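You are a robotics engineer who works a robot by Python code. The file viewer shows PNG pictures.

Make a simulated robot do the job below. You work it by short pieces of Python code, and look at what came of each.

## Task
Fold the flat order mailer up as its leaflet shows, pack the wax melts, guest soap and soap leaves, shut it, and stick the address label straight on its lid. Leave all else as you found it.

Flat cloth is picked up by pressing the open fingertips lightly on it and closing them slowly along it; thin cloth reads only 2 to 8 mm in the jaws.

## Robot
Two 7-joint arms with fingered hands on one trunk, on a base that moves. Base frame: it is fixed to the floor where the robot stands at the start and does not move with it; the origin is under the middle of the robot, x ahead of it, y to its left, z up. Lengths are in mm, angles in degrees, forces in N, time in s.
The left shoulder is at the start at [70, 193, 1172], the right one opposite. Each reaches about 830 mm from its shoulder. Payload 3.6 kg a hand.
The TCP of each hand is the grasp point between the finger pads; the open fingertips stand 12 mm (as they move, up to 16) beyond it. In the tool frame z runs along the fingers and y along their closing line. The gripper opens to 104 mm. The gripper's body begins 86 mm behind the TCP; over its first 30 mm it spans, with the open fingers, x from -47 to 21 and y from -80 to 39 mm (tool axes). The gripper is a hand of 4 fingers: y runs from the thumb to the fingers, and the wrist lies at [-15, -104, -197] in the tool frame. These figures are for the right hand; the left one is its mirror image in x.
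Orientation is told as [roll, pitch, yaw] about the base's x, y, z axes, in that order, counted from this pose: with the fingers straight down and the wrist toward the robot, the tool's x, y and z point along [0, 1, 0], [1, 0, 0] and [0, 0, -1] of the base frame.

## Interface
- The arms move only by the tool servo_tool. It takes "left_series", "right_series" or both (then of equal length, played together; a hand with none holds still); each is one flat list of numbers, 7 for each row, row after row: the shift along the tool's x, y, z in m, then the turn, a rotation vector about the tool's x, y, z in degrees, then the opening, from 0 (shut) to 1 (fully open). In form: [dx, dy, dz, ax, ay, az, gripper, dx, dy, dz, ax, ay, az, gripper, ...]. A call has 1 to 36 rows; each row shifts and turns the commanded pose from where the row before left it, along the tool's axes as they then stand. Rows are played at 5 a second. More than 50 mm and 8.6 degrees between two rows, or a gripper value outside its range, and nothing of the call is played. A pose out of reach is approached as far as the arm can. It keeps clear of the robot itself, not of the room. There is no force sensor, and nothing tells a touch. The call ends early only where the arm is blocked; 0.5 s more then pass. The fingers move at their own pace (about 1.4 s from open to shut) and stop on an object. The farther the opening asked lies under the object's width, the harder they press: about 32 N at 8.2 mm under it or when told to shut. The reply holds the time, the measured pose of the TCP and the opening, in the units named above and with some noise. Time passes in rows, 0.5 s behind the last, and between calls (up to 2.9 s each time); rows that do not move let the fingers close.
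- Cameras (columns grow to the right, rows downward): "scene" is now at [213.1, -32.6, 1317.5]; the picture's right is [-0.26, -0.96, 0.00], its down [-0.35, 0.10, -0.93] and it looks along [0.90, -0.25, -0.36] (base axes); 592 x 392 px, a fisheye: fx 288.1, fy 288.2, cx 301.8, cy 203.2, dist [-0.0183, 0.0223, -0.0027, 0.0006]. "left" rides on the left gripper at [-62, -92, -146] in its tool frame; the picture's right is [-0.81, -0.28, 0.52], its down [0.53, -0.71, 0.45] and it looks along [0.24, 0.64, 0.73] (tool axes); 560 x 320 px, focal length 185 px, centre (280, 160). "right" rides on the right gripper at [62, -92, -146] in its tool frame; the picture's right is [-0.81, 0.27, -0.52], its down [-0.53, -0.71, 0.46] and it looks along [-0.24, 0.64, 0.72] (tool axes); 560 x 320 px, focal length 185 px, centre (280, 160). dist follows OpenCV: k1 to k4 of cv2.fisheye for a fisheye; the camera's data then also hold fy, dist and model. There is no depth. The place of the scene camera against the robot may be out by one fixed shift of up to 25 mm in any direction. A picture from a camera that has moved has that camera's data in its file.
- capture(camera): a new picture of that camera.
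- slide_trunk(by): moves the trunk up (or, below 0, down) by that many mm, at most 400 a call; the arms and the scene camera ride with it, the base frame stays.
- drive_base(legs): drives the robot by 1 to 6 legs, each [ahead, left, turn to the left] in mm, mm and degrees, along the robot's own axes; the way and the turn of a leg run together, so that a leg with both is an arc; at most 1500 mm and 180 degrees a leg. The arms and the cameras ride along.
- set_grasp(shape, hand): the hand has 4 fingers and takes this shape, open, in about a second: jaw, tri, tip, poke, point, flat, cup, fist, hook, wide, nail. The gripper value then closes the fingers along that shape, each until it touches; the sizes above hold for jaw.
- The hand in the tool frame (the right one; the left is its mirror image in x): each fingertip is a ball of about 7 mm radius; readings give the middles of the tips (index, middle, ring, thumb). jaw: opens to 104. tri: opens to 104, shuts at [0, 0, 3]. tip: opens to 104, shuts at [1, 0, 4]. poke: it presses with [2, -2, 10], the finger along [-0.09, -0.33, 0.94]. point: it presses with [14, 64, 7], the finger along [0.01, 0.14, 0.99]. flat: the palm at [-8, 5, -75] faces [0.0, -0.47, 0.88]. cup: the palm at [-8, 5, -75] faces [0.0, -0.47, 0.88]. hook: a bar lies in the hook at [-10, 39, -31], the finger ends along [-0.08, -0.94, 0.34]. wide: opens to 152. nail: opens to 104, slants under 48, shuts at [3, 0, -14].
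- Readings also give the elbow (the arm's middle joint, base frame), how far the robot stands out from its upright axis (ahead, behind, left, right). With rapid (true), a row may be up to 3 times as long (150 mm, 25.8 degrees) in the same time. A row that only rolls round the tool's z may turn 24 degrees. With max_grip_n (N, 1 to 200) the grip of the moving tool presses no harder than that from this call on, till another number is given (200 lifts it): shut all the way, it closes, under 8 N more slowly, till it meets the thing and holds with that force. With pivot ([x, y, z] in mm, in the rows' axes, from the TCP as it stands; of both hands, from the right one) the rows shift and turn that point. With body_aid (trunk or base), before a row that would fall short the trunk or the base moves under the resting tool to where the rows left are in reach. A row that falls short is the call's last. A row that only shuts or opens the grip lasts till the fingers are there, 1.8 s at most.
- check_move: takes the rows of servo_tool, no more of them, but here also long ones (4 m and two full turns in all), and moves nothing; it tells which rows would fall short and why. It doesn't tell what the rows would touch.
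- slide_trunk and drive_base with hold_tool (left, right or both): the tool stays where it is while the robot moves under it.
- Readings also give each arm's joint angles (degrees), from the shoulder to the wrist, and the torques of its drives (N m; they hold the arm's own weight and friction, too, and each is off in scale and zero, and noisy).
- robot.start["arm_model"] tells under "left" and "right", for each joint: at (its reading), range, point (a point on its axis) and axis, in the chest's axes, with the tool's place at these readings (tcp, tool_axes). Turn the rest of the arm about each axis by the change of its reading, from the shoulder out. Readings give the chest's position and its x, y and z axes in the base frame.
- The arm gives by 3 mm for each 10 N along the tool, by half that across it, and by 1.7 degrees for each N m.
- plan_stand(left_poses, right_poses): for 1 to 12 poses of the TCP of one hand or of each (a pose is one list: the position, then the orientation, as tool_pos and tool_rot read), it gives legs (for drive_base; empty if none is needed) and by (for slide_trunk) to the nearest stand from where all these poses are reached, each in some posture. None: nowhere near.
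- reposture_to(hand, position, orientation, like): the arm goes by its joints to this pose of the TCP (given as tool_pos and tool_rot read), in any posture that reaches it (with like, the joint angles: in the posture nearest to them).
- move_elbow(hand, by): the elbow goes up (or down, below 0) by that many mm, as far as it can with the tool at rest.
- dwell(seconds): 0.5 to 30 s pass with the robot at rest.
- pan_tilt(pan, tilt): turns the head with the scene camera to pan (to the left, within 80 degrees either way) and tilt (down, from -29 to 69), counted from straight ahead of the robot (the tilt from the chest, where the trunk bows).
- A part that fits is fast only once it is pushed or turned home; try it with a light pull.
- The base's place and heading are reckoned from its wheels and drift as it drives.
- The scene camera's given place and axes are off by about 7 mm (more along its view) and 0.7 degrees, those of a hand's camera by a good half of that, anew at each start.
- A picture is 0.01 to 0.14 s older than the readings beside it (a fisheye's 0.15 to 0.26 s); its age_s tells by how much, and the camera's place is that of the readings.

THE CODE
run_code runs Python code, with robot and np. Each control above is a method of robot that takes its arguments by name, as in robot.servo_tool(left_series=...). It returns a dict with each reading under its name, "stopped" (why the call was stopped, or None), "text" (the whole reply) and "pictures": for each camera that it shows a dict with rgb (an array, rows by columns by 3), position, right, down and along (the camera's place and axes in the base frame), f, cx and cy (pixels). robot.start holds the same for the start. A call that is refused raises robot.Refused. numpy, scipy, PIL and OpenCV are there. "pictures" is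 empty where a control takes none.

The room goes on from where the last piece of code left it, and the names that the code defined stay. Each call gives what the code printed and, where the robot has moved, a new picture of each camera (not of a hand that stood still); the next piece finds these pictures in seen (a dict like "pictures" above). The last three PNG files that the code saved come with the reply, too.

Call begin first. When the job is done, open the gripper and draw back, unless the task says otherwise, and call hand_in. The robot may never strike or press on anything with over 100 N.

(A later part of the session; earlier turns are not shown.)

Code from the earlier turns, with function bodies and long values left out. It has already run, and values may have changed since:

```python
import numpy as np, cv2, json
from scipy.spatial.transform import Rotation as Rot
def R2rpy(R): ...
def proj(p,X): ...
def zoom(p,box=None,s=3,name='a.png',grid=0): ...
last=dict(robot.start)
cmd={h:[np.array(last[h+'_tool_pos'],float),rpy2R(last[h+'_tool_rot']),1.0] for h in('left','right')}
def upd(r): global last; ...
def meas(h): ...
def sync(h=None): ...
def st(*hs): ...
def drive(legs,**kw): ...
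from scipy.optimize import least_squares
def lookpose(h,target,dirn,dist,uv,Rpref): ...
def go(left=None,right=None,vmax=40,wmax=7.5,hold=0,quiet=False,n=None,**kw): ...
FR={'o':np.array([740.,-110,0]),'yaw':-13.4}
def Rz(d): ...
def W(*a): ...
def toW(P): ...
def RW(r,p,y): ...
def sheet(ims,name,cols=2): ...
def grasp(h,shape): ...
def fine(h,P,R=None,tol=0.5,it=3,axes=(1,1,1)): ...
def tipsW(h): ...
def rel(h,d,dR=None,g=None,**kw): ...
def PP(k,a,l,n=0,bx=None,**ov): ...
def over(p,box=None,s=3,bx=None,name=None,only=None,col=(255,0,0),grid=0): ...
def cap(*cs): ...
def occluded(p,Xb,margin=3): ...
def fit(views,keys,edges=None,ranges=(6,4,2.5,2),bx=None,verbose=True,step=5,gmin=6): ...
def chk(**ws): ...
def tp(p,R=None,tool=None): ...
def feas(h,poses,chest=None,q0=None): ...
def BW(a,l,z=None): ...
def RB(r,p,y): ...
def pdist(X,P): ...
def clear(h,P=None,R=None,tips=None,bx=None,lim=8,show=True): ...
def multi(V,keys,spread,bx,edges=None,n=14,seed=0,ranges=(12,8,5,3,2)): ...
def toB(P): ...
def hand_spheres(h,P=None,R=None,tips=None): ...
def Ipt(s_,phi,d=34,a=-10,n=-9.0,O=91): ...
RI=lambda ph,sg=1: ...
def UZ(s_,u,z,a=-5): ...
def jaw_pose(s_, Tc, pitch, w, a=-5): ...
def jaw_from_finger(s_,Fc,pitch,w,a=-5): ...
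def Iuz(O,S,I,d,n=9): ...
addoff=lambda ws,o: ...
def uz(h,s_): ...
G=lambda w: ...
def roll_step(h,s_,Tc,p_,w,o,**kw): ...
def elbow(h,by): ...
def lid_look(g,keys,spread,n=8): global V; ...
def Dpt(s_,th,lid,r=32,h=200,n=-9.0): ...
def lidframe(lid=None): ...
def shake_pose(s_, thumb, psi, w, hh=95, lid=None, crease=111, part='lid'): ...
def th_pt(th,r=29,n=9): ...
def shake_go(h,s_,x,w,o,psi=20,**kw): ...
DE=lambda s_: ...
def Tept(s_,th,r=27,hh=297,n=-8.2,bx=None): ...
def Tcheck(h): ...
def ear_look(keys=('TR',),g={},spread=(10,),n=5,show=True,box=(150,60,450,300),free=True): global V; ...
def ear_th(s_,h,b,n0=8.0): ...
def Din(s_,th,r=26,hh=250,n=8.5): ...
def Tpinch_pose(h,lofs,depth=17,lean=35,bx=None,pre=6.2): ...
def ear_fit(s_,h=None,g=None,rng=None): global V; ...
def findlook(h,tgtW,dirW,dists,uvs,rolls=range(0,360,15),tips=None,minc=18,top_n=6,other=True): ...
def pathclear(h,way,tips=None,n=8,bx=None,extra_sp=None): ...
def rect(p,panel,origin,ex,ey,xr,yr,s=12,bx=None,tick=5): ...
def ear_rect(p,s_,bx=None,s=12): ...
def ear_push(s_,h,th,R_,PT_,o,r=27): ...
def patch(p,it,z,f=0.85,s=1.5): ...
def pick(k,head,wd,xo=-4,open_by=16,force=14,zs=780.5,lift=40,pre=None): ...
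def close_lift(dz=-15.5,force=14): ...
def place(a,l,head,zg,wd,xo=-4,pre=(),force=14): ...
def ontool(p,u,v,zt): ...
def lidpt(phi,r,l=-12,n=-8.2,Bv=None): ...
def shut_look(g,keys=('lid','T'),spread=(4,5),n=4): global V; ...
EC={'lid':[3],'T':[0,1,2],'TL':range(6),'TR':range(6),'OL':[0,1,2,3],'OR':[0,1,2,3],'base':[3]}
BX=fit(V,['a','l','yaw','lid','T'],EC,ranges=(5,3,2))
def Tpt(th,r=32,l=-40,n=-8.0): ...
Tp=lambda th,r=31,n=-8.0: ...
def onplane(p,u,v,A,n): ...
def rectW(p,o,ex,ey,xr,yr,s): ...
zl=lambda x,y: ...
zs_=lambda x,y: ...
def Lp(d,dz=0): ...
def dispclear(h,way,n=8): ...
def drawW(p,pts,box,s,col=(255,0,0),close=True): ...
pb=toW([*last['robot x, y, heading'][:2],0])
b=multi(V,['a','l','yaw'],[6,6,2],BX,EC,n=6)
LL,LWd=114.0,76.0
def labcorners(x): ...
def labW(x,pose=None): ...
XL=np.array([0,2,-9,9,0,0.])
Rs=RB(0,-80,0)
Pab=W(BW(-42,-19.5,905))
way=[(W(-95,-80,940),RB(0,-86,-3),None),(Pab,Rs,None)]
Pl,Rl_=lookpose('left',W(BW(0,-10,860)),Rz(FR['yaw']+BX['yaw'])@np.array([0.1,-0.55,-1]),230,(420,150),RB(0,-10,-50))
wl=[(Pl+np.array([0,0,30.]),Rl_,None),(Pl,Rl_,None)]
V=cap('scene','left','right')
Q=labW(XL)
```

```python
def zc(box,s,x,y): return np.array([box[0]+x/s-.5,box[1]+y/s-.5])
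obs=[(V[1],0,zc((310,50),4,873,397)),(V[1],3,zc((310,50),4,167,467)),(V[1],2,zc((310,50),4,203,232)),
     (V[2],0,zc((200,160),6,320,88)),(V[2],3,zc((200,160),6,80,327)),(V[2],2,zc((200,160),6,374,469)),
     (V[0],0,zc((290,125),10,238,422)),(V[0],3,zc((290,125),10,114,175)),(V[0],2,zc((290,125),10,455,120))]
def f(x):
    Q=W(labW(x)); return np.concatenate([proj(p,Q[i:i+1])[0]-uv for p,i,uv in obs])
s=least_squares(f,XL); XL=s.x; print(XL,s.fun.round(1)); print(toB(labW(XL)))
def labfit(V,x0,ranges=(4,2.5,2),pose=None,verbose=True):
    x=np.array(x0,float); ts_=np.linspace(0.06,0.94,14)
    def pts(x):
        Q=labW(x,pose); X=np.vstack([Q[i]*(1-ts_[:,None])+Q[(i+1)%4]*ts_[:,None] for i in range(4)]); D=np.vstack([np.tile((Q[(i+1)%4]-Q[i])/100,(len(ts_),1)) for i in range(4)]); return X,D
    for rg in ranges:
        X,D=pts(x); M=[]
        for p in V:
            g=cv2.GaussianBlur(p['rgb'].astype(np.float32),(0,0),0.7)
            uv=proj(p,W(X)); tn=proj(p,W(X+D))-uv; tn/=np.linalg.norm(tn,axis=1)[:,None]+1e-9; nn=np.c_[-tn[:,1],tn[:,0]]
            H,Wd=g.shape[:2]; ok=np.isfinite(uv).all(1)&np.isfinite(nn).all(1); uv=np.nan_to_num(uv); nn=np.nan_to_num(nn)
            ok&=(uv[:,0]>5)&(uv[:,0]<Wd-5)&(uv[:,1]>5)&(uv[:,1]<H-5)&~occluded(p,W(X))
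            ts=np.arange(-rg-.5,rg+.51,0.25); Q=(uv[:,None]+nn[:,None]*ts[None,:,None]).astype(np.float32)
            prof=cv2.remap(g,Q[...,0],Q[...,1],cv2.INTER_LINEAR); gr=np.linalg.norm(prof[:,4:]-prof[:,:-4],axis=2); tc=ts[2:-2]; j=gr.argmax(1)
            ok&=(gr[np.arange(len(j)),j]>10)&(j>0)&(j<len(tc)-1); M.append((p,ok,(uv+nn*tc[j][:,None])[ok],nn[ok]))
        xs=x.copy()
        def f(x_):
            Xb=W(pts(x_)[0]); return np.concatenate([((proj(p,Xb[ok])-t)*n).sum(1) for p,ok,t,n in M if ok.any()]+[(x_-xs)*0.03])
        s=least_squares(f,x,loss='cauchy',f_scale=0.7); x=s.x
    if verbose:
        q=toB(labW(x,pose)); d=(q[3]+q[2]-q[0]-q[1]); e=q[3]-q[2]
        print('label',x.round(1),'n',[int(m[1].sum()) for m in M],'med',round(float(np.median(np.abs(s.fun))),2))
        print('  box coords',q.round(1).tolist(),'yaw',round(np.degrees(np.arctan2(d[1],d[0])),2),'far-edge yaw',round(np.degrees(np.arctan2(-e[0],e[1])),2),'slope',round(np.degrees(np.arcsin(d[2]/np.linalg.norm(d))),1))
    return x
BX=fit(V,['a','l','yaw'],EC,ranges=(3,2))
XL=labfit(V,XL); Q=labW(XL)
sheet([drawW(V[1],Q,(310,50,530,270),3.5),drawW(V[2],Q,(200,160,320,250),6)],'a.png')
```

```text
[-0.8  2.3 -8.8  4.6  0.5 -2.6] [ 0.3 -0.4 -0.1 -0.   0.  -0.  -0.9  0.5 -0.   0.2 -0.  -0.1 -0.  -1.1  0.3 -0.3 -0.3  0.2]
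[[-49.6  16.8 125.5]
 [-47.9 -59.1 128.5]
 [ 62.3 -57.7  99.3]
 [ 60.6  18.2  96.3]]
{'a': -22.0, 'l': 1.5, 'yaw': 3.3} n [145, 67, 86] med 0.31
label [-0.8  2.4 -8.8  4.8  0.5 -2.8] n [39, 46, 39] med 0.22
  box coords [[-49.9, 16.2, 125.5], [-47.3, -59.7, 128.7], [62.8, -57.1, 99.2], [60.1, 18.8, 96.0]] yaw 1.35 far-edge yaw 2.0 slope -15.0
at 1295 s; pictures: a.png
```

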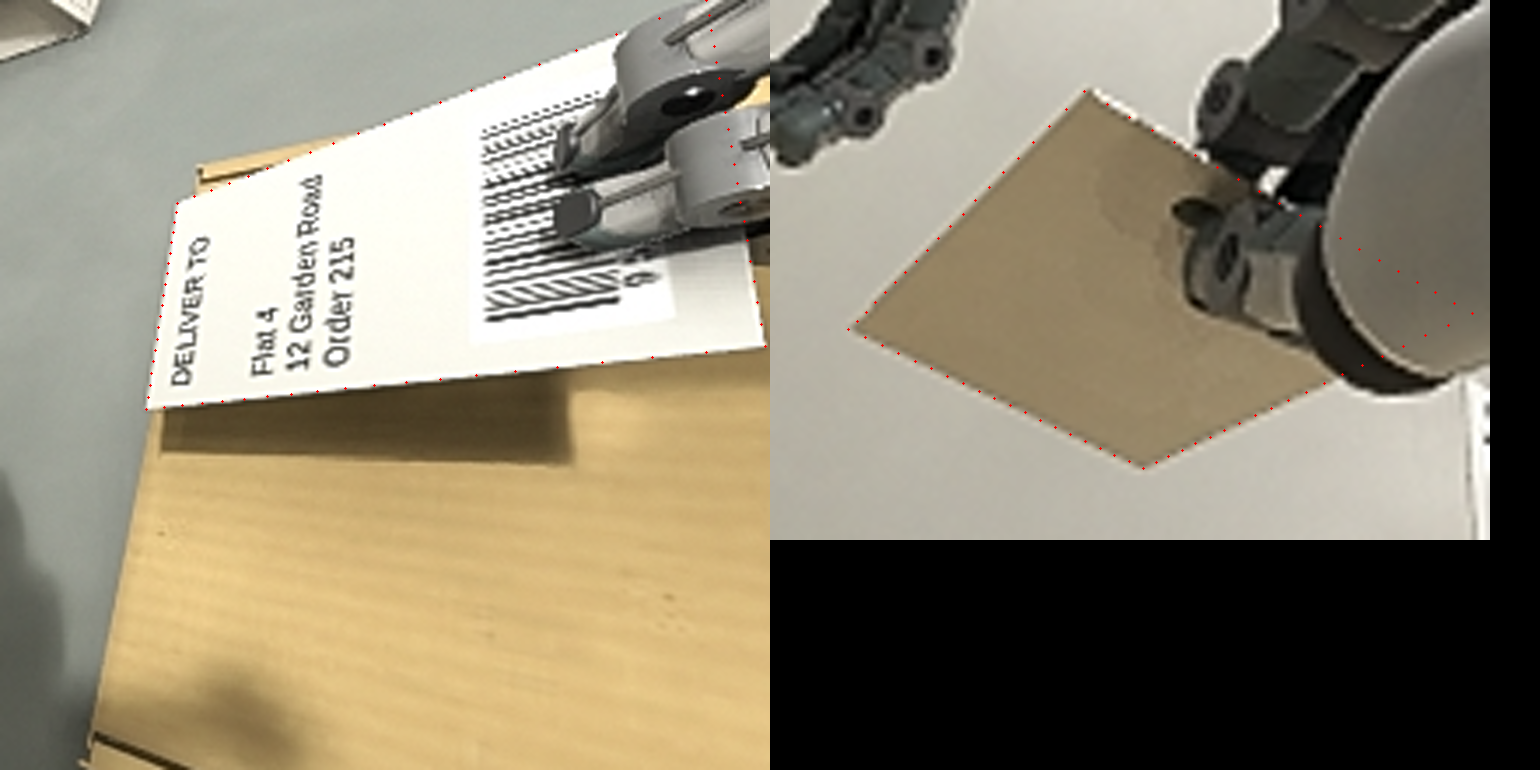

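```python
BX['yaw']=3.7
def labpose(x,far,slope,yaw=0):
    # tool pose that puts the label's far-edge centre at box coords far, sloping down away from the robot
    Rl=Rot.from_euler('XYZ',[x[3],x[4],x[5]],degrees=True).as_matrix()
    Rt=RB(0,-90+slope,yaw)@Rl.T; c=labcorners(np.array(x)); f=(c[2]+c[3])/2
    return W(PP('base',*far))-Rt@f,Rt
for sl in(13,15,17):
    P,R=labpose(XL,(55.5,-19.5,48),sl); print(sl,toB(toW(P)),clear('right',P,R,lim=15,show=False),feas('right',[(P,R)]))
P,R=labpose(XL,(55.5,-19.5,58),15)
go(right=(P,R,None),vmax=6,wmax=2,hold=2,quiet=True); fine('right',P,R,tol=0.5)
upd(robot.dwell(seconds=0.5)); V=cap('scene','left','right'); BX=fit(V,['a','l','yaw'],EC,ranges=(3,2)); XL=labfit(V,XL)
Q=labW(XL)
sheet([rect(V[1],'base',(0,0,47.8),(0,-1,0),(1,0,0),(-130,130),(-90,95),s=3.6,tick=20),zoom(V[2],(200,160,340,270),6,None)],'a.png')
```

```text
13 [-47.2 -18.7  70.1] {'F': (-10, [0, -28, -27]), 'lid': (-10, [0, -28, -27]), 'T': (-8, [0, -28, -27]), 'table': (0, [-15, -50, -127])} [(0.0, [26, 4, -17, 82, 24, 42, -20])]
15 [-46.3 -18.7  73.6] {'F': (-6, [0, -28, -27]), 'lid': (-6, [0, -28, -27]), 'T': (-5, [0, -28, -27]), 'table': (8, [-15, -50, -127])} [(0.0, [25, 3, -16, 85, 25, 38, -22])]
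17 [-45.4 -18.7  77.2] {'F': (-1, [0, -28, -27]), 'lid': (-1, [0, -28, -27]), 'T': (-1, [0, -28, -27])} [(0.0, [24, 3, -15, 88, 25, 34, -23])]
{'a': -21.4, 'l': 1.5, 'yaw': 3.8} n [175, 97, 29] med 0.27
label [-0.8  1.8 -9.1  4.9  0.6 -2.7] n [35, 45, 18] med 0.27
  box coords [[-54.9, 18.3, 86.4], [-54.8, -57.7, 86.3], [55.4, -57.7, 57.2], [55.3, 18.3, 57.2]] yaw 0.02 far-edge yaw 0.01 slope -14.8
at 1299 s; pictures: scene, right, a.png
```

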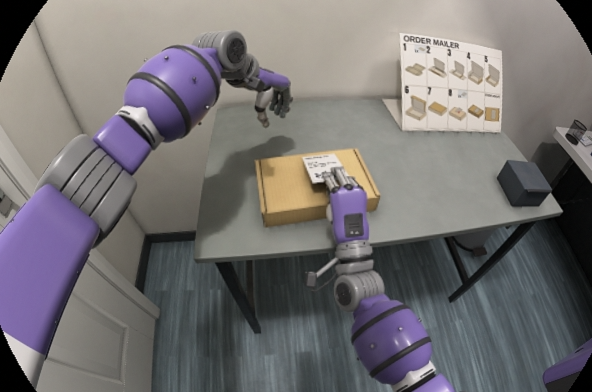

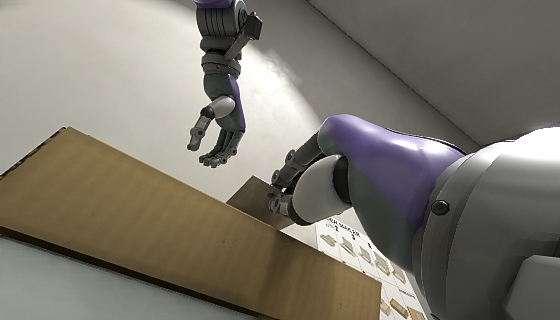

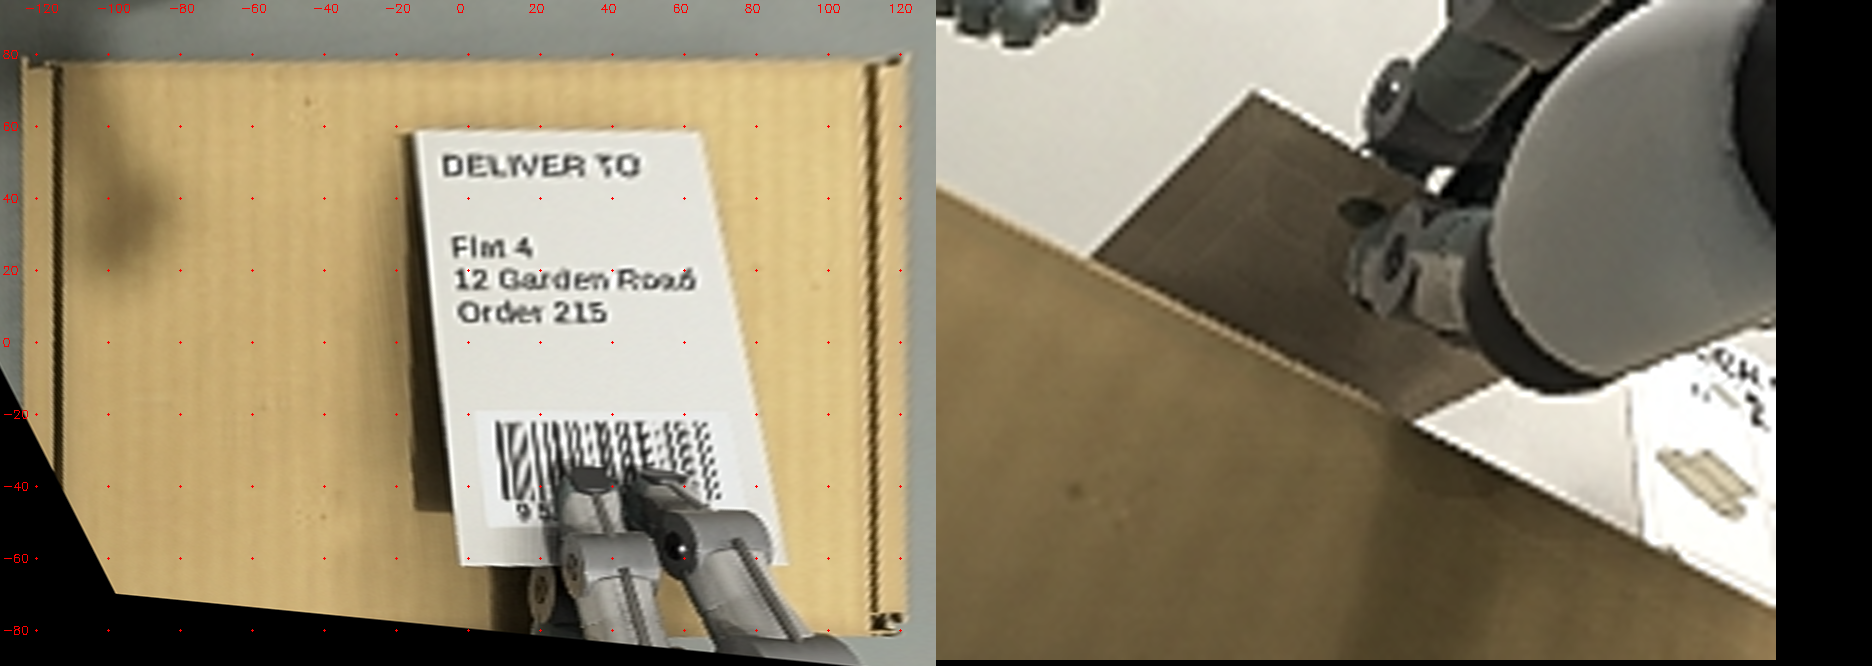

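```python
res=findlook('left',PP('base',-35,-19,62),Rz(BX['yaw'])@np.array([0.1,-1,-0.10]),(210,240),((440,150),(470,160),(440,90),(450,230),(420,130)),rolls=range(0,360,10),minc=18,top_n=8)
```

```text
197 (210, (440, 90), 100, 56, 55.0, 97, [82, 31, -78, 71, 20, 52, -30]) [-26.7  59.1 982.5] [ 100.3  -25.1 -146.5]
200 (240, (440, 90), 100, 59, 83.9, 116, [82, 35, -77, 73, 20, 54, -28]) [-31.6  88.5 985.5] [ 100.3  -25.1 -146.5]
208 (240, (440, 90), 40, 64, 26.2, 148, [64, 3, -3, 53, 100, -54, -110]) [ 57.8 113.6 885.3] [ 27.9 -54.6 -88.2]
211 (240, (420, 130), 40, 63, 32.6, 124, [67, 2, -2, 46, 104, -64, -114]) [ 39.9  92.9 895.8] [ 29.8 -58.2 -98.5]
213 (210, (440, 90), 40, 61, 21.9, 133, [66, 0, -4, 50, 100, -52, -112]) [ 62.7  84.1 882.3] [ 27.9 -54.6 -88.2]
214 (210, (440, 90), 110, 56, 55.0, 88, [81, 32, -78, 73, 17, 55, -37]) [-49.5  54.8 987.6] [ 106.4  -17.  -149.7]
218 (240, (440, 90), 110, 59, 84.0, 108, [81, 36, -77, 75, 16, 57, -36]) [-54.4  84.2 990.6] [ 106.4  -17.  -149.7]
218 (210, (420, 130), 40, 60, 30.5, 111, [69, -1, -3, 43, 104, -62, -117]) [ 44.8  63.4 892.9] [ 29.8 -58.2 -98.5]
at 1299 s; pictures: none, as the robot has not moved
```

```python
Pk,Rk=res[2][8],res[2][9]
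way=[(W(50,150,940),RW(10,-30,-65),None),(Pk+np.array([0,0,25.]),Rk,None),(Pk,Rk,None)]
pc=pathclear('left',way); assert chk(left=way) and min(m[0][0] for m in pc)>15
go(left=way,vmax=20,hold=3)
V=cap('scene','left','right')
sheet([rect(V[1],'base',(0,-14,0),(-1,0,0),(0,0,1),(-70,130),(25,125),s=7,tick=10)],'a.png',cols=1); print(toB(toW(V[1]['position'])),toB(tipsW('right')))
```

```text
left box/table/other: [[(83.6, 'B'), 99, 157], [(50.6, 'SL'), 89, 156], [(26.2, 'OL'), 64, 148]]
every row is in reach
left [819.7   5.2 884.6] [ 27.6 -54.9 -87.7] err [-0.3  1.8 -0.7] 0.4 w 31.8 q [65, 9, -15, 53, 114, -48, -113]
[-59.5 215.2  87.5] [[ -40.8   -9.8   87.7]
 [ -41.8  -28.5   88.5]
 [-112.5  -42.6   89.4]
 [ -44.7  -19.2   78.1]]
at 1302 s; pictures: scene, left, a.png
```

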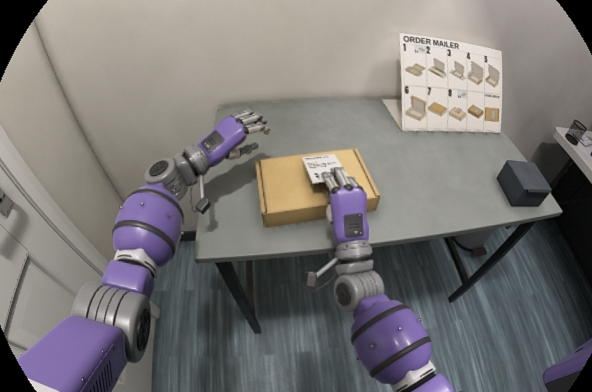

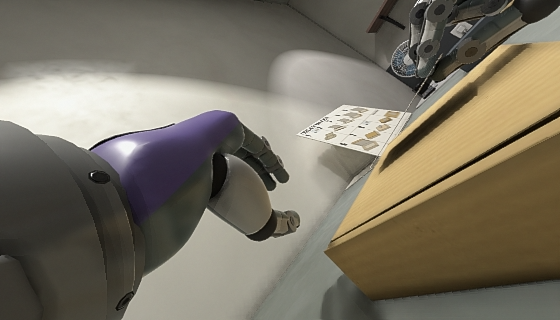

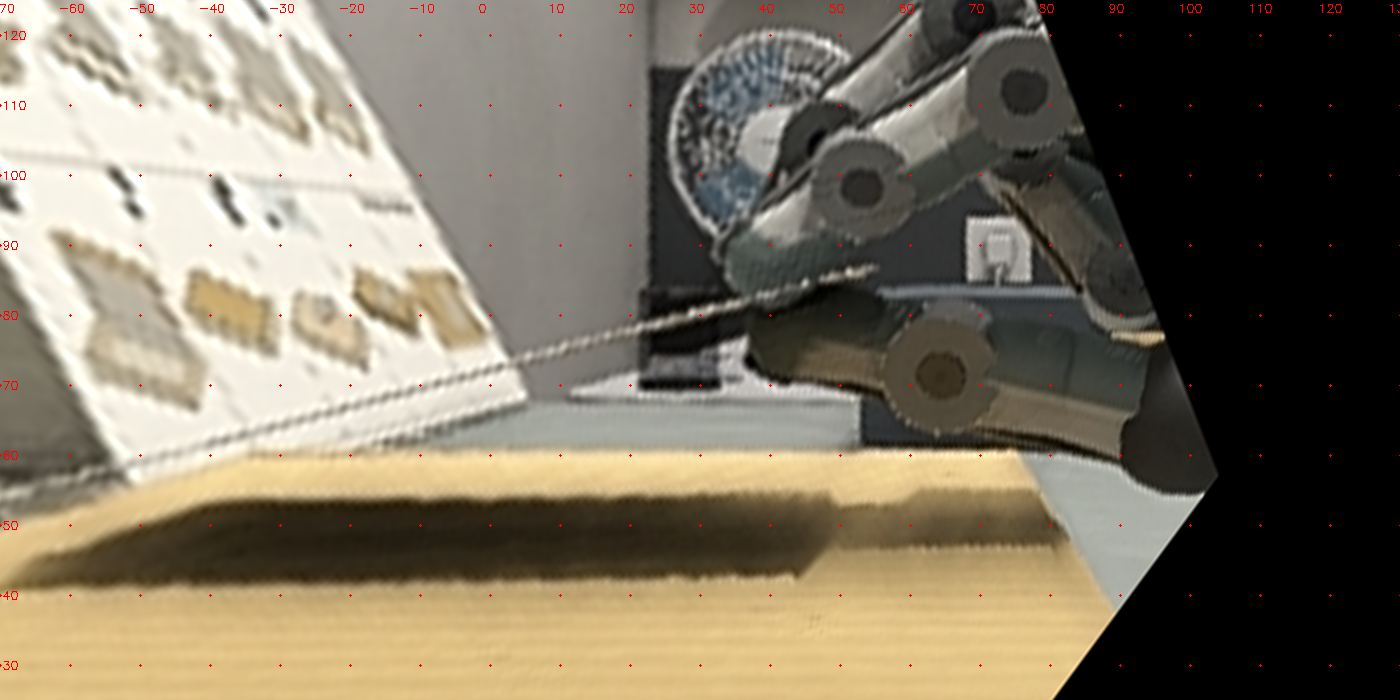

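```python
Rp_=RB(0,-10,-55)
way=[(Pk+np.array([0,0,30.]),Rk,None),(W(30,110,930),RW(0,-20,-55),None)]
pathclear('left',way); assert chk(left=way); go(left=way,vmax=20,quiet=True)
grasp('left','poke'); upd(robot.dwell(seconds=1.0)); print(last['left_fingertips'])
PKl=np.array(last['left_fingertips'][0])
pin=lambda dz,a=45,l=-19.5: tp(PP('base',a,l,57.6+dz),Rp_,PKl)
way=[pin(60,45,10),pin(24)]
pc=pathclear('left',way+[pin(0)]); print(feas('left',[w[:2] for w in way+[pin(0)]]))
Q=labW(XL); sp=hand_spheres('left',*pin(24)[:2]); print('label clearance',(pdist(toW(sp[:,:3]),Q)-sp[:,3]).min())
assert chk(left=way+[pin(-3)]) and min(m[2] for m in pc)>12
go(left=way,vmax=15,hold=1,quiet=True); fine('left',*pin(24)[:2],tol=0.5); oL=cmd['left'][0]-pin(24)[0]; st()
V=cap('scene','left','right'); BX=fit(V,['a','l','yaw'],EC,ranges=(3,2)); XL=labfit(V,XL)
sheet([rect(V[1],'base',(0,0,47.8),(0,-1,0),(1,0,0),(-130,130),(-90,95),s=3.6,tick=20)],'a.png',cols=1)
```

```text
left box/table/other: [[(29.9, 'OL'), 68, 149], [(59.6, 'SL'), 99, 140]]
every row is in reach
[[-1.7, 1.2, 3.3], [9.2, -3.4, -46.7], [25.2, -8.0, -55.1], [-6.3, -2.9, -40.8]]
left box/table/other: [[(62.8, 'lid'), 99, 80], [(26.8, 'lid'), 76, 55], [(2.8, 'lid'), 52, 50]]
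[(0.0, [92, 10, -59, 64, 63, -53, -11]), (0.0, [90, 5, -60, 55, 62, -48, -13]), (0.0, [89, 4, -60, 52, 62, -45, -16])]
label clearance 13.966908163333464
every row is in reach
left [ 760.1 -112.8  866. ] [ -0.3 -10.  -63.8] err [0.4 1.2 0. ] 0.3 w 0.1 q [90, 4, -59, 55, 62, -48, -14]
right [ 670.  -100.9  865.2] [ 14.1 -79.7 -23.9] err [ 1.1  0.2 -1.3] 0.2 w 0.2 q [25, 3, -16, 87, 24, 37, -22]
{'a': -22.4, 'l': 1.1, 'yaw': 3.8} n [173, 45, 38] med 0.25
label [ -0.7   1.4 -10.6   4.5   0.4  -1.2] n [41, 32, 18] med 0.23
  box coords [[-54.9, 18.7, 87.1], [-55.9, -57.3, 85.2], [54.5, -58.0, 56.6], [55.5, 18.0, 58.5]] yaw -0.36 far-edge yaw -0.73 slope -14.5
at 1311 s; pictures: scene, left, a.png
```

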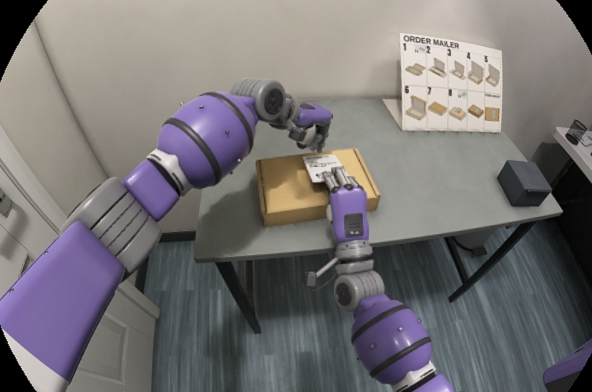

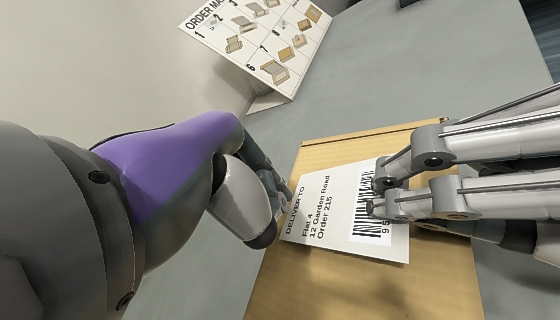

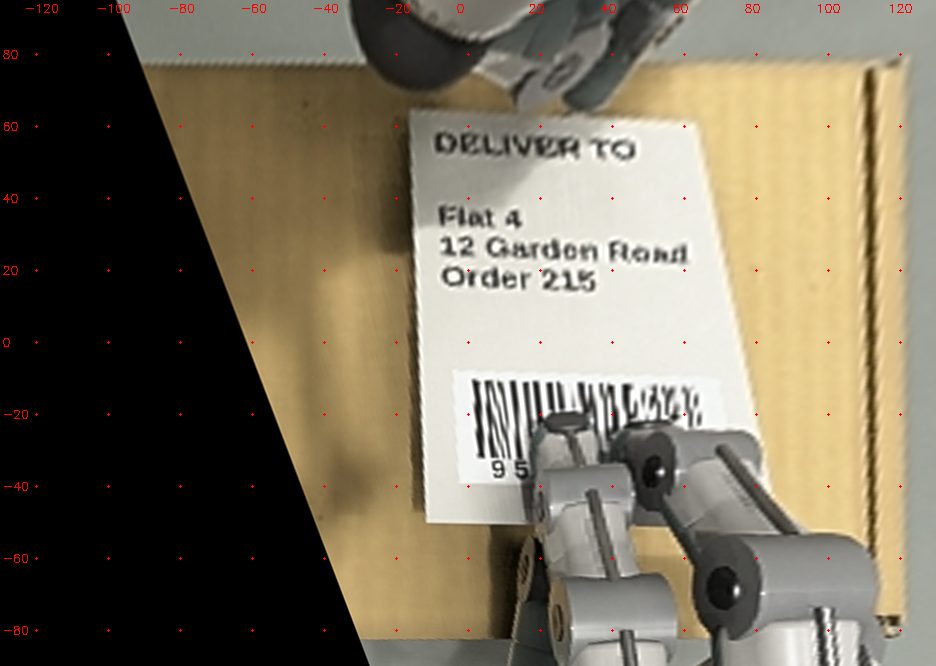

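```python
old=obs[3][0]; print(last['right_fingertips'])
Q=labW(XL)
sheet([zoom(old,(205,165,305,245),7,None,grid=10),zoom(V[2],(205,165,305,245),7,None,grid=10),drawW(V[1],Q,(270,140,430,275),5),drawW(V[0],Q,(290,140,360,200),10)],'a.png')
```

```text
[[8.2, 4.6, 3.7], [-9.1, 5.9, 3.4], [-25.0, -4.0, -66.0], [-0.5, -4.6, 2.3]]
at 1311 s; pictures: a.png
```

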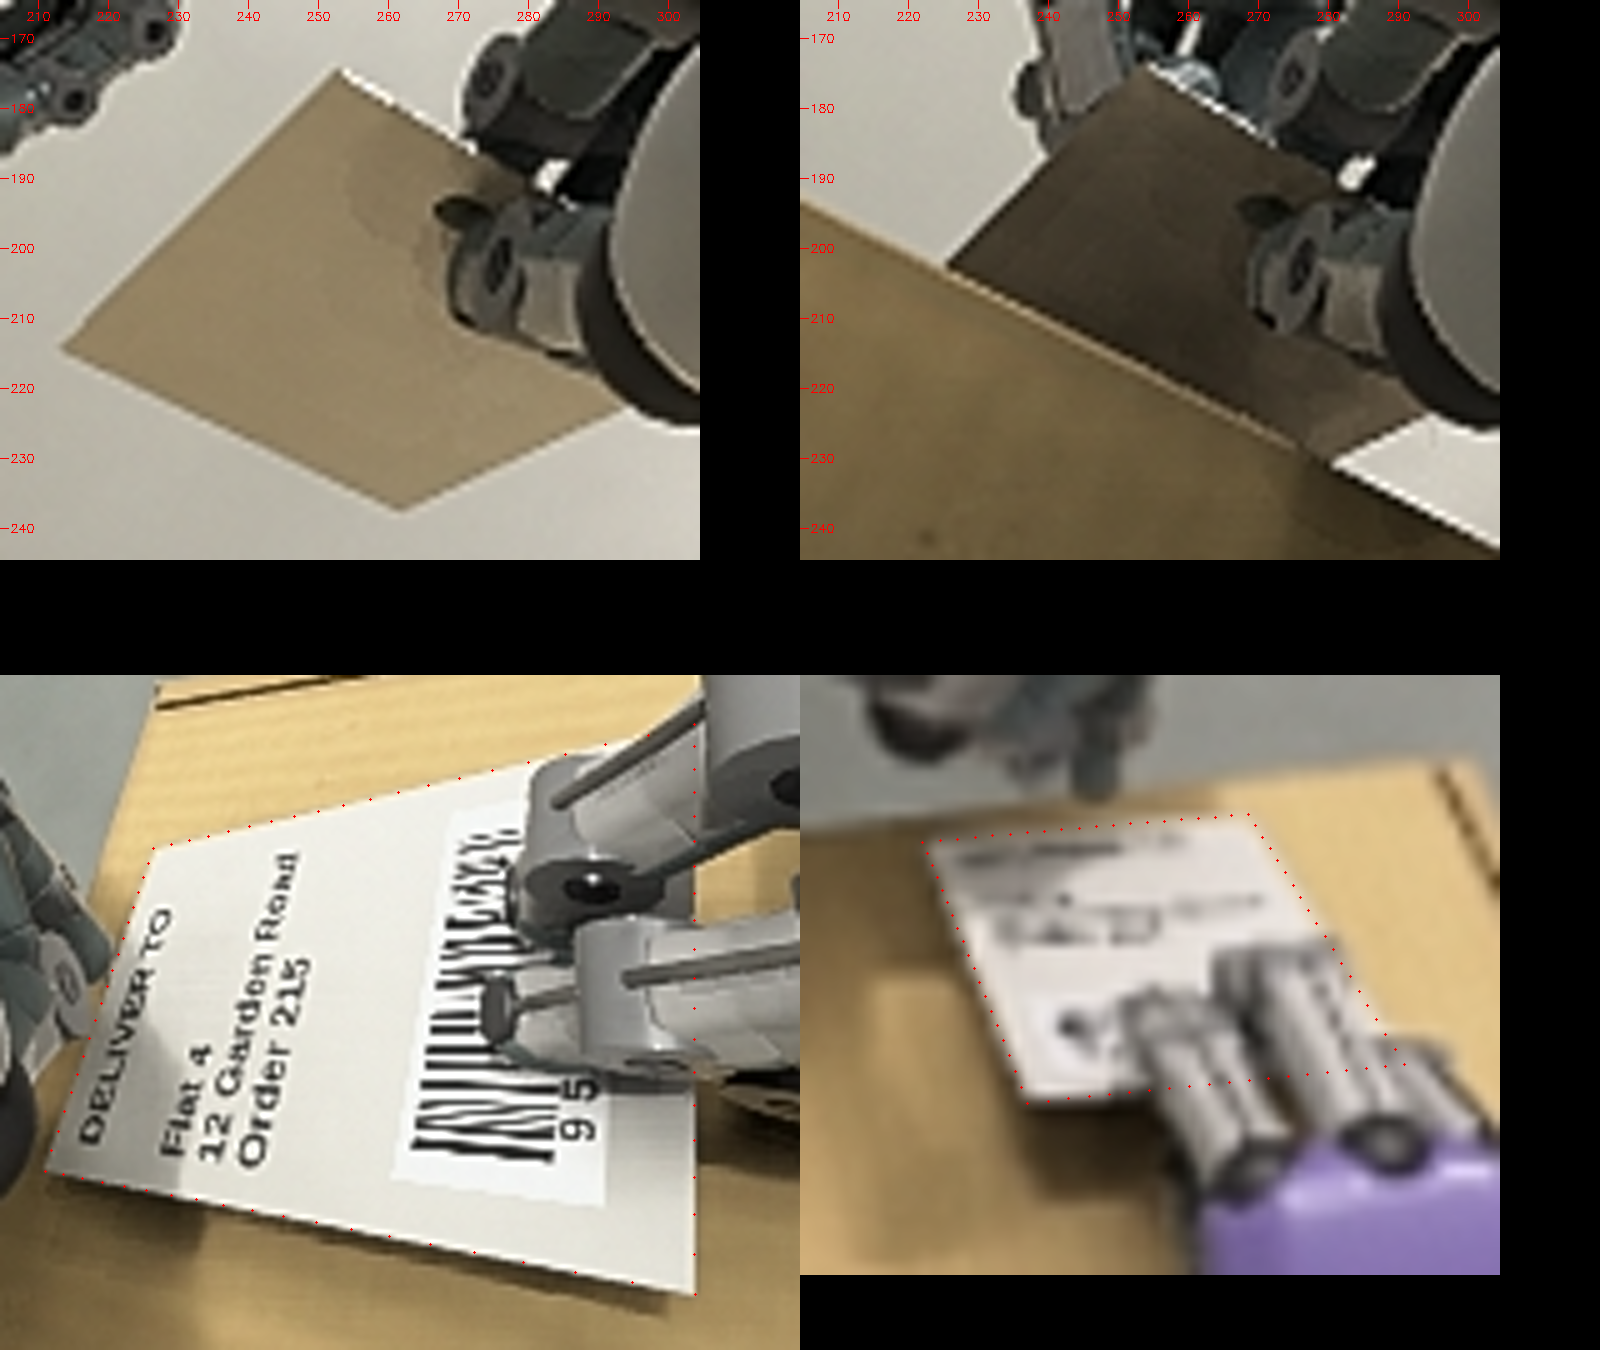

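```python
XL2=XL.copy(); XL2[5]=-1.5
P,R=labpose(XL2,(55.3,-19.5,52),15)
go(right=(P+(cmd['right'][0]-meas('right')[0]),R,None),vmax=2,wmax=1,hold=2,quiet=True); fine('right',P,R,tol=0.4)
upd(robot.dwell(seconds=0.5)); V=cap('scene','left','right'); XL=labfit(V,XL2)
q=toB(labW(XL)); dz=48.2-q[2:,2].mean(); print(dz)
rel('right',(0,0,dz),vmax=1.5,hold=3)
V=cap('scene','left','right'); XL=labfit(V,XL); st('right')
sheet([rect(V[1],'base',(0,0,47.8),(0,-1,0),(1,0,0),(-100,130),(-90,95),s=4.5,tick=20)],'a.png',cols=1)
```

```text
label [ -1.4   2.7 -10.5   4.7   0.2  -0.5] n [40, 34, 13] med 0.24
  box coords [[-54.6, 18.6, 82.9], [-55.2, -57.4, 81.8], [54.8, -57.8, 51.9], [55.4, 18.2, 53.0]] yaw -0.22 far-edge yaw -0.44 slope -15.2
-4.213736163624944
label [ -1.4   2.3 -10.8   3.7   0.3  -0.7] n [40, 38, 12] med 0.2
  box coords [[-54.7, 18.4, 77.3], [-55.1, -57.6, 76.4], [55.4, -57.9, 48.5], [55.8, 18.1, 49.3]] yaw -0.14 far-edge yaw -0.3 slope -14.2
right [ 670.5 -100.6  855. ] [  7.  -79.4 -16.2] err [ 0.1  0.9 -1.5] 0.3 w 0.2 q [26, 4, -16, 85, 24, 38, -22]
at 1316 s; pictures: scene, right, a.png
```

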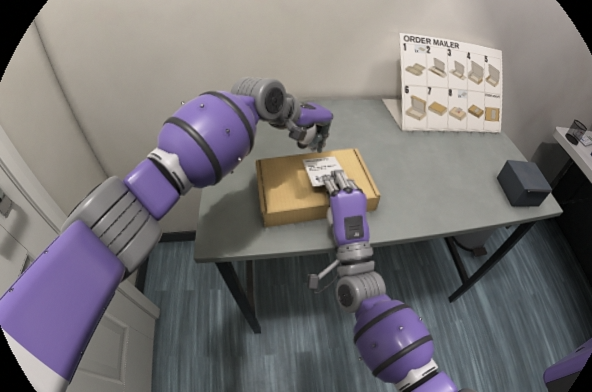

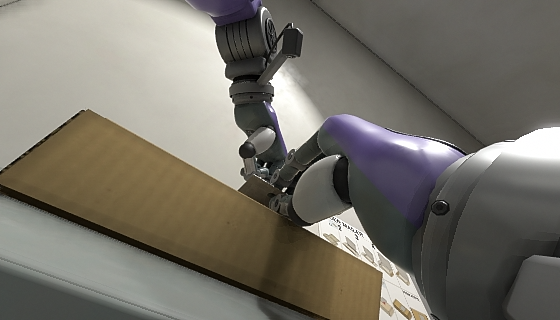

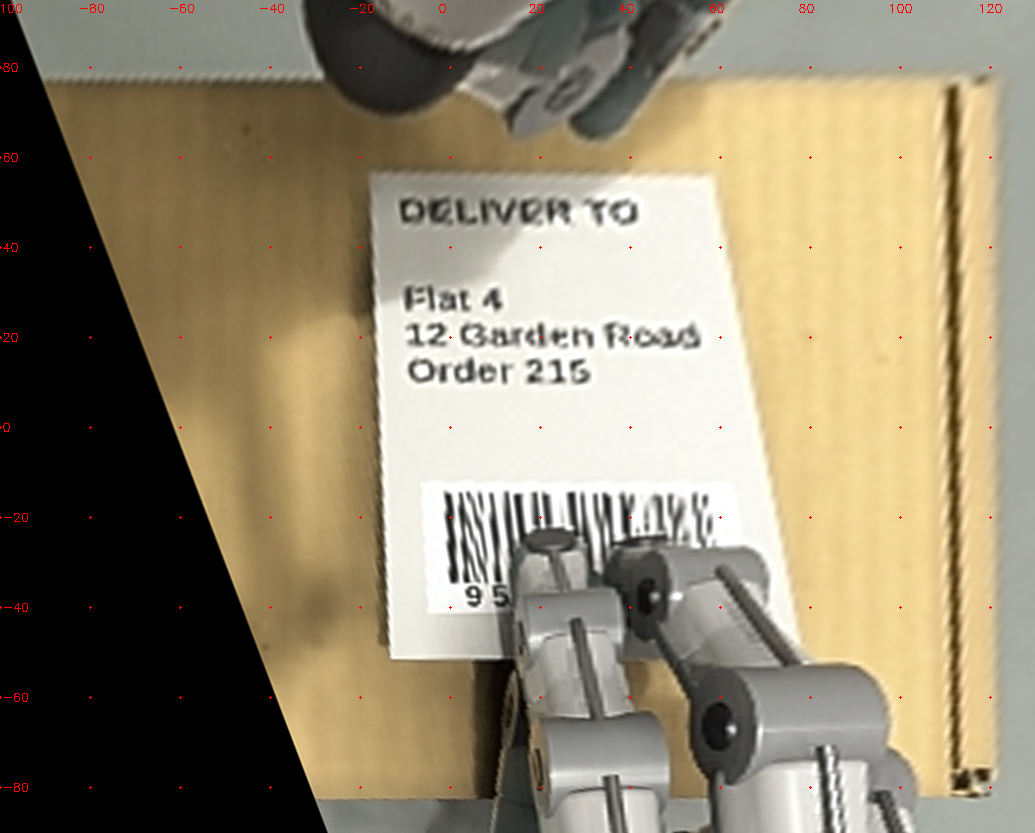

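```python
P6=pin(7)[0]; go(left=(P6+oL,None,None),vmax=4,hold=1,quiet=True); fine('left',P6,Rp_,tol=0.4); print(toB(tipsW('left')[0]))
rel('left',(0,0,-7.5),vmax=1.5,hold=3); print(toB(tipsW('left')[0]),meas('left')[0]-cmd['left'][0])
V=cap('scene','left','right'); XL=labfit(V,XL); i0=zoom(V[1],(260,130,440,290),4,None)
go(right=(None,None,G(5)),n=3,hold=4,quiet=True); print(last['right_fingertips'],last['right_gripper_width'])
V=cap('scene','left','right'); XL=labfit(V,XL); i1=zoom(V[1],(260,130,440,290),4,None)
sheet([i0,i1],'a.png')
```

```text
[ 44.5 -20.1  63.5]
[ 44.4 -21.1  56.4] [ 0.8  0.2 -0.3]
label [-2.1  2.7 -9.6  3.8  0.  -1.5] n [30, 29, 13] med 0.29
  box coords [[-53.5, 17.6, 77.0], [-54.1, -58.4, 77.2], [56.4, -59.3, 49.0], [57.0, 16.7, 48.8]] yaw -0.46 far-edge yaw -0.43 slope -14.3
[[9.7, 7.8, 3.8], [-8.3, 9.3, 4.8], [-25.0, -4.0, -66.0], [-0.1, -9.9, 2.4]] 6.1
label [-1.1  2.  -9.6  4.  -0.1 -1.8] n [30, 28, 14] med 0.36
  box coords [[-53.6, 17.8, 77.1], [-54.1, -58.2, 77.6], [56.2, -59.1, 48.8], [56.7, 16.9, 48.2]] yaw -0.48 far-edge yaw -0.37 slope -14.6
at 1323 s; pictures: scene, right, left, a.png
```

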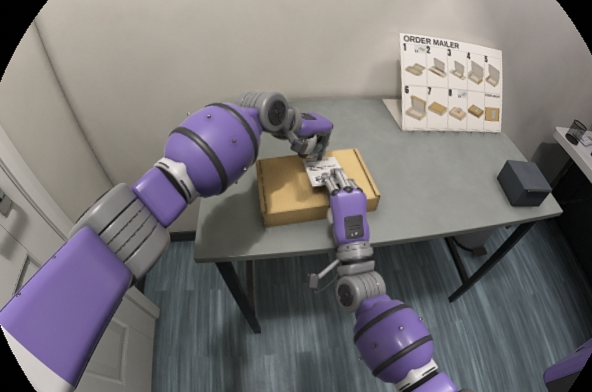

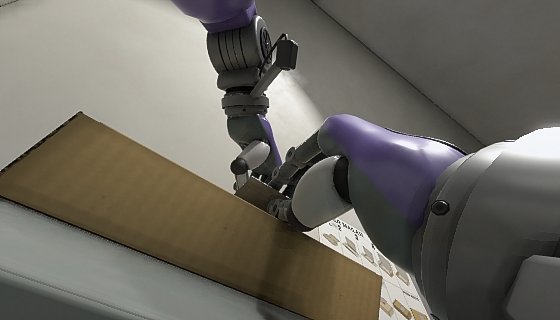

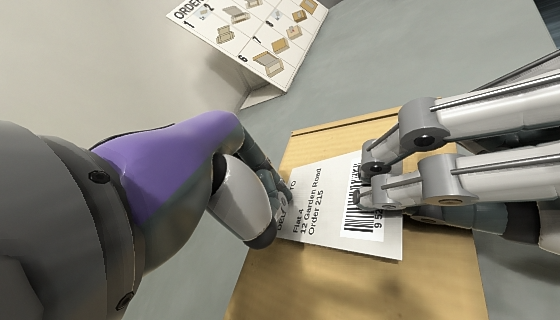

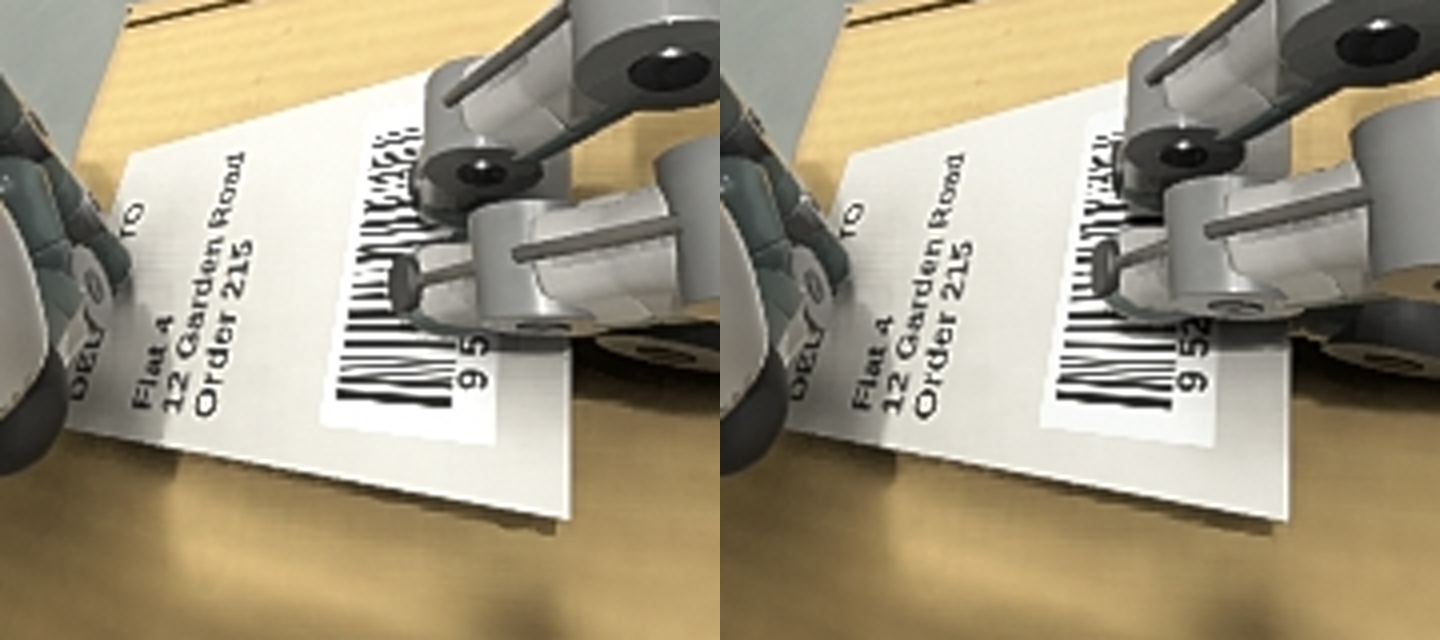

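```python
QW=labW(XL); poseL=meas('right')
rel('right',Rz(BX['yaw'])@np.array([-12,0,0]),vmax=1.5,hold=3)
V=cap('scene','left','right'); i0=drawW(V[1],QW,(260,130,440,290),4); j0=zoom(V[2],(200,150,340,260),5,None)
rel('right',Rz(BX['yaw'])@np.array([-16,0,1]),vmax=2,hold=4)
V=cap('scene','left','right'); i1=drawW(V[1],QW,(260,130,440,290),4); j1=zoom(V[2],(200,150,340,260),5,None)
sheet([i0,i1,j0,j1],'a.png'); st()
```

```text
left [ 758.8 -112.7  841.5] [  0.3  -9.6 -63.8] err [ 0.6  1.9 -0.6] 0.2 w 0.1 q [88, 3, -60, 52, 62, -46, -17]
right [642.4 -97.2 857.4] [  7.  -79.4 -16.1] err [-0.3  0.1 -0.1] 0.3 w 5.2 q [20, 5, -16, 90, 24, 37, -22]
at 1328 s; pictures: scene, right, a.png
```

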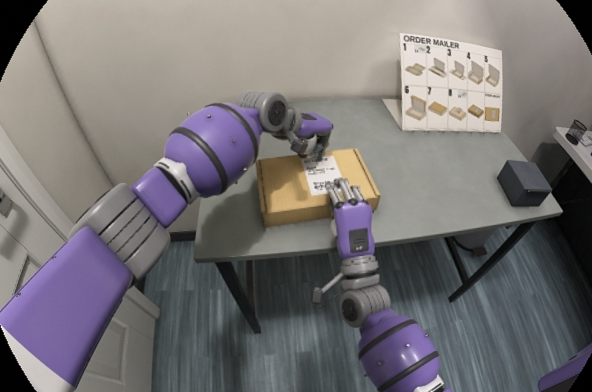

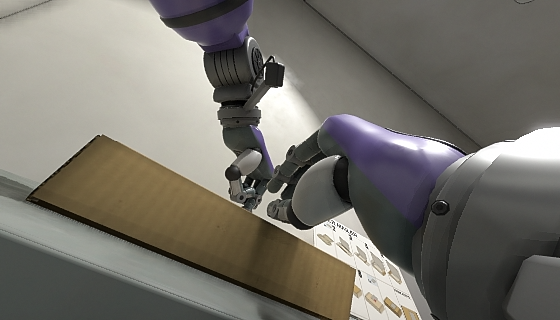

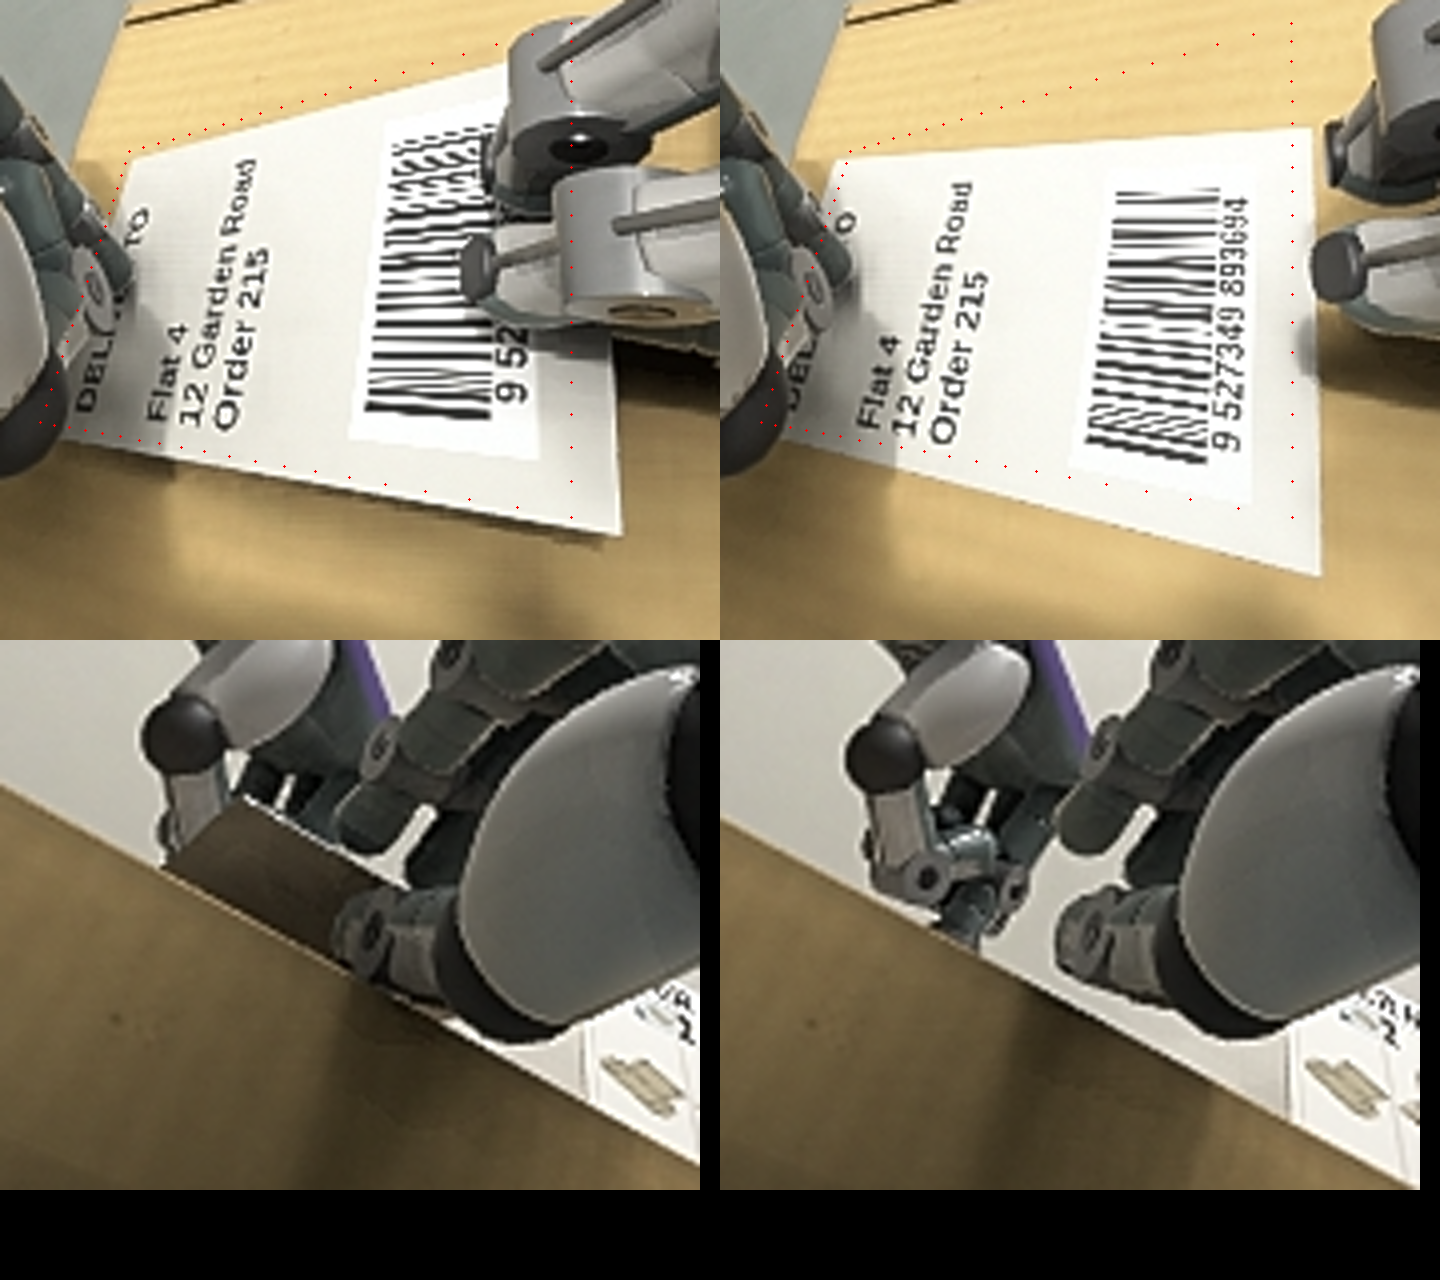

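```python
way=[(cmd['right'][0]+Rz(FR['yaw'])@np.array([-25,-10,35.]),cmd['right'][1],None),(W(-110,-190,900),RB(0,-70,0),None)]
pathclear('right',way); assert chk(right=way); go(right=way,vmax=15,hold=2,quiet=True)
V=cap('scene','left','right'); BX=fit(V,['a','l','yaw'],EC,ranges=(3,2))
poseB=(W(PP('base',0,0,48)),RB(0,-90,0))
XB=np.array([-20,0,-57,0,0,0.]); XB=labfit(V[:2],XB,pose=poseB,ranges=(6,4,2))
sheet([rect(V[1],'base',(0,0,47.8),(0,-1,0),(1,0,0),(-100,130),(-90,95),s=4.5,tick=20)],'a.png',cols=1)
```

```text
right box/table/other: [[(6.9, 'lid'), 36, 62], [(46.1, 'lid'), 73, 76]]
every row is in reach
{'a': -21.3, 'l': 0.2, 'yaw': 3.9} n [166, 54, 172] med 0.44
label [-17.3   0.3 -54.3   0.5  -0.3  -1. ] n [43, 40] med 0.21
  box coords [[-54.0, 20.7, 47.6], [-54.5, -55.3, 48.9], [59.5, -56.0, 48.0], [60.0, 20.0, 46.6]] yaw -0.33 far-edge yaw -0.33 slope -0.5
at 1332 s; pictures: scene, right, a.png
```

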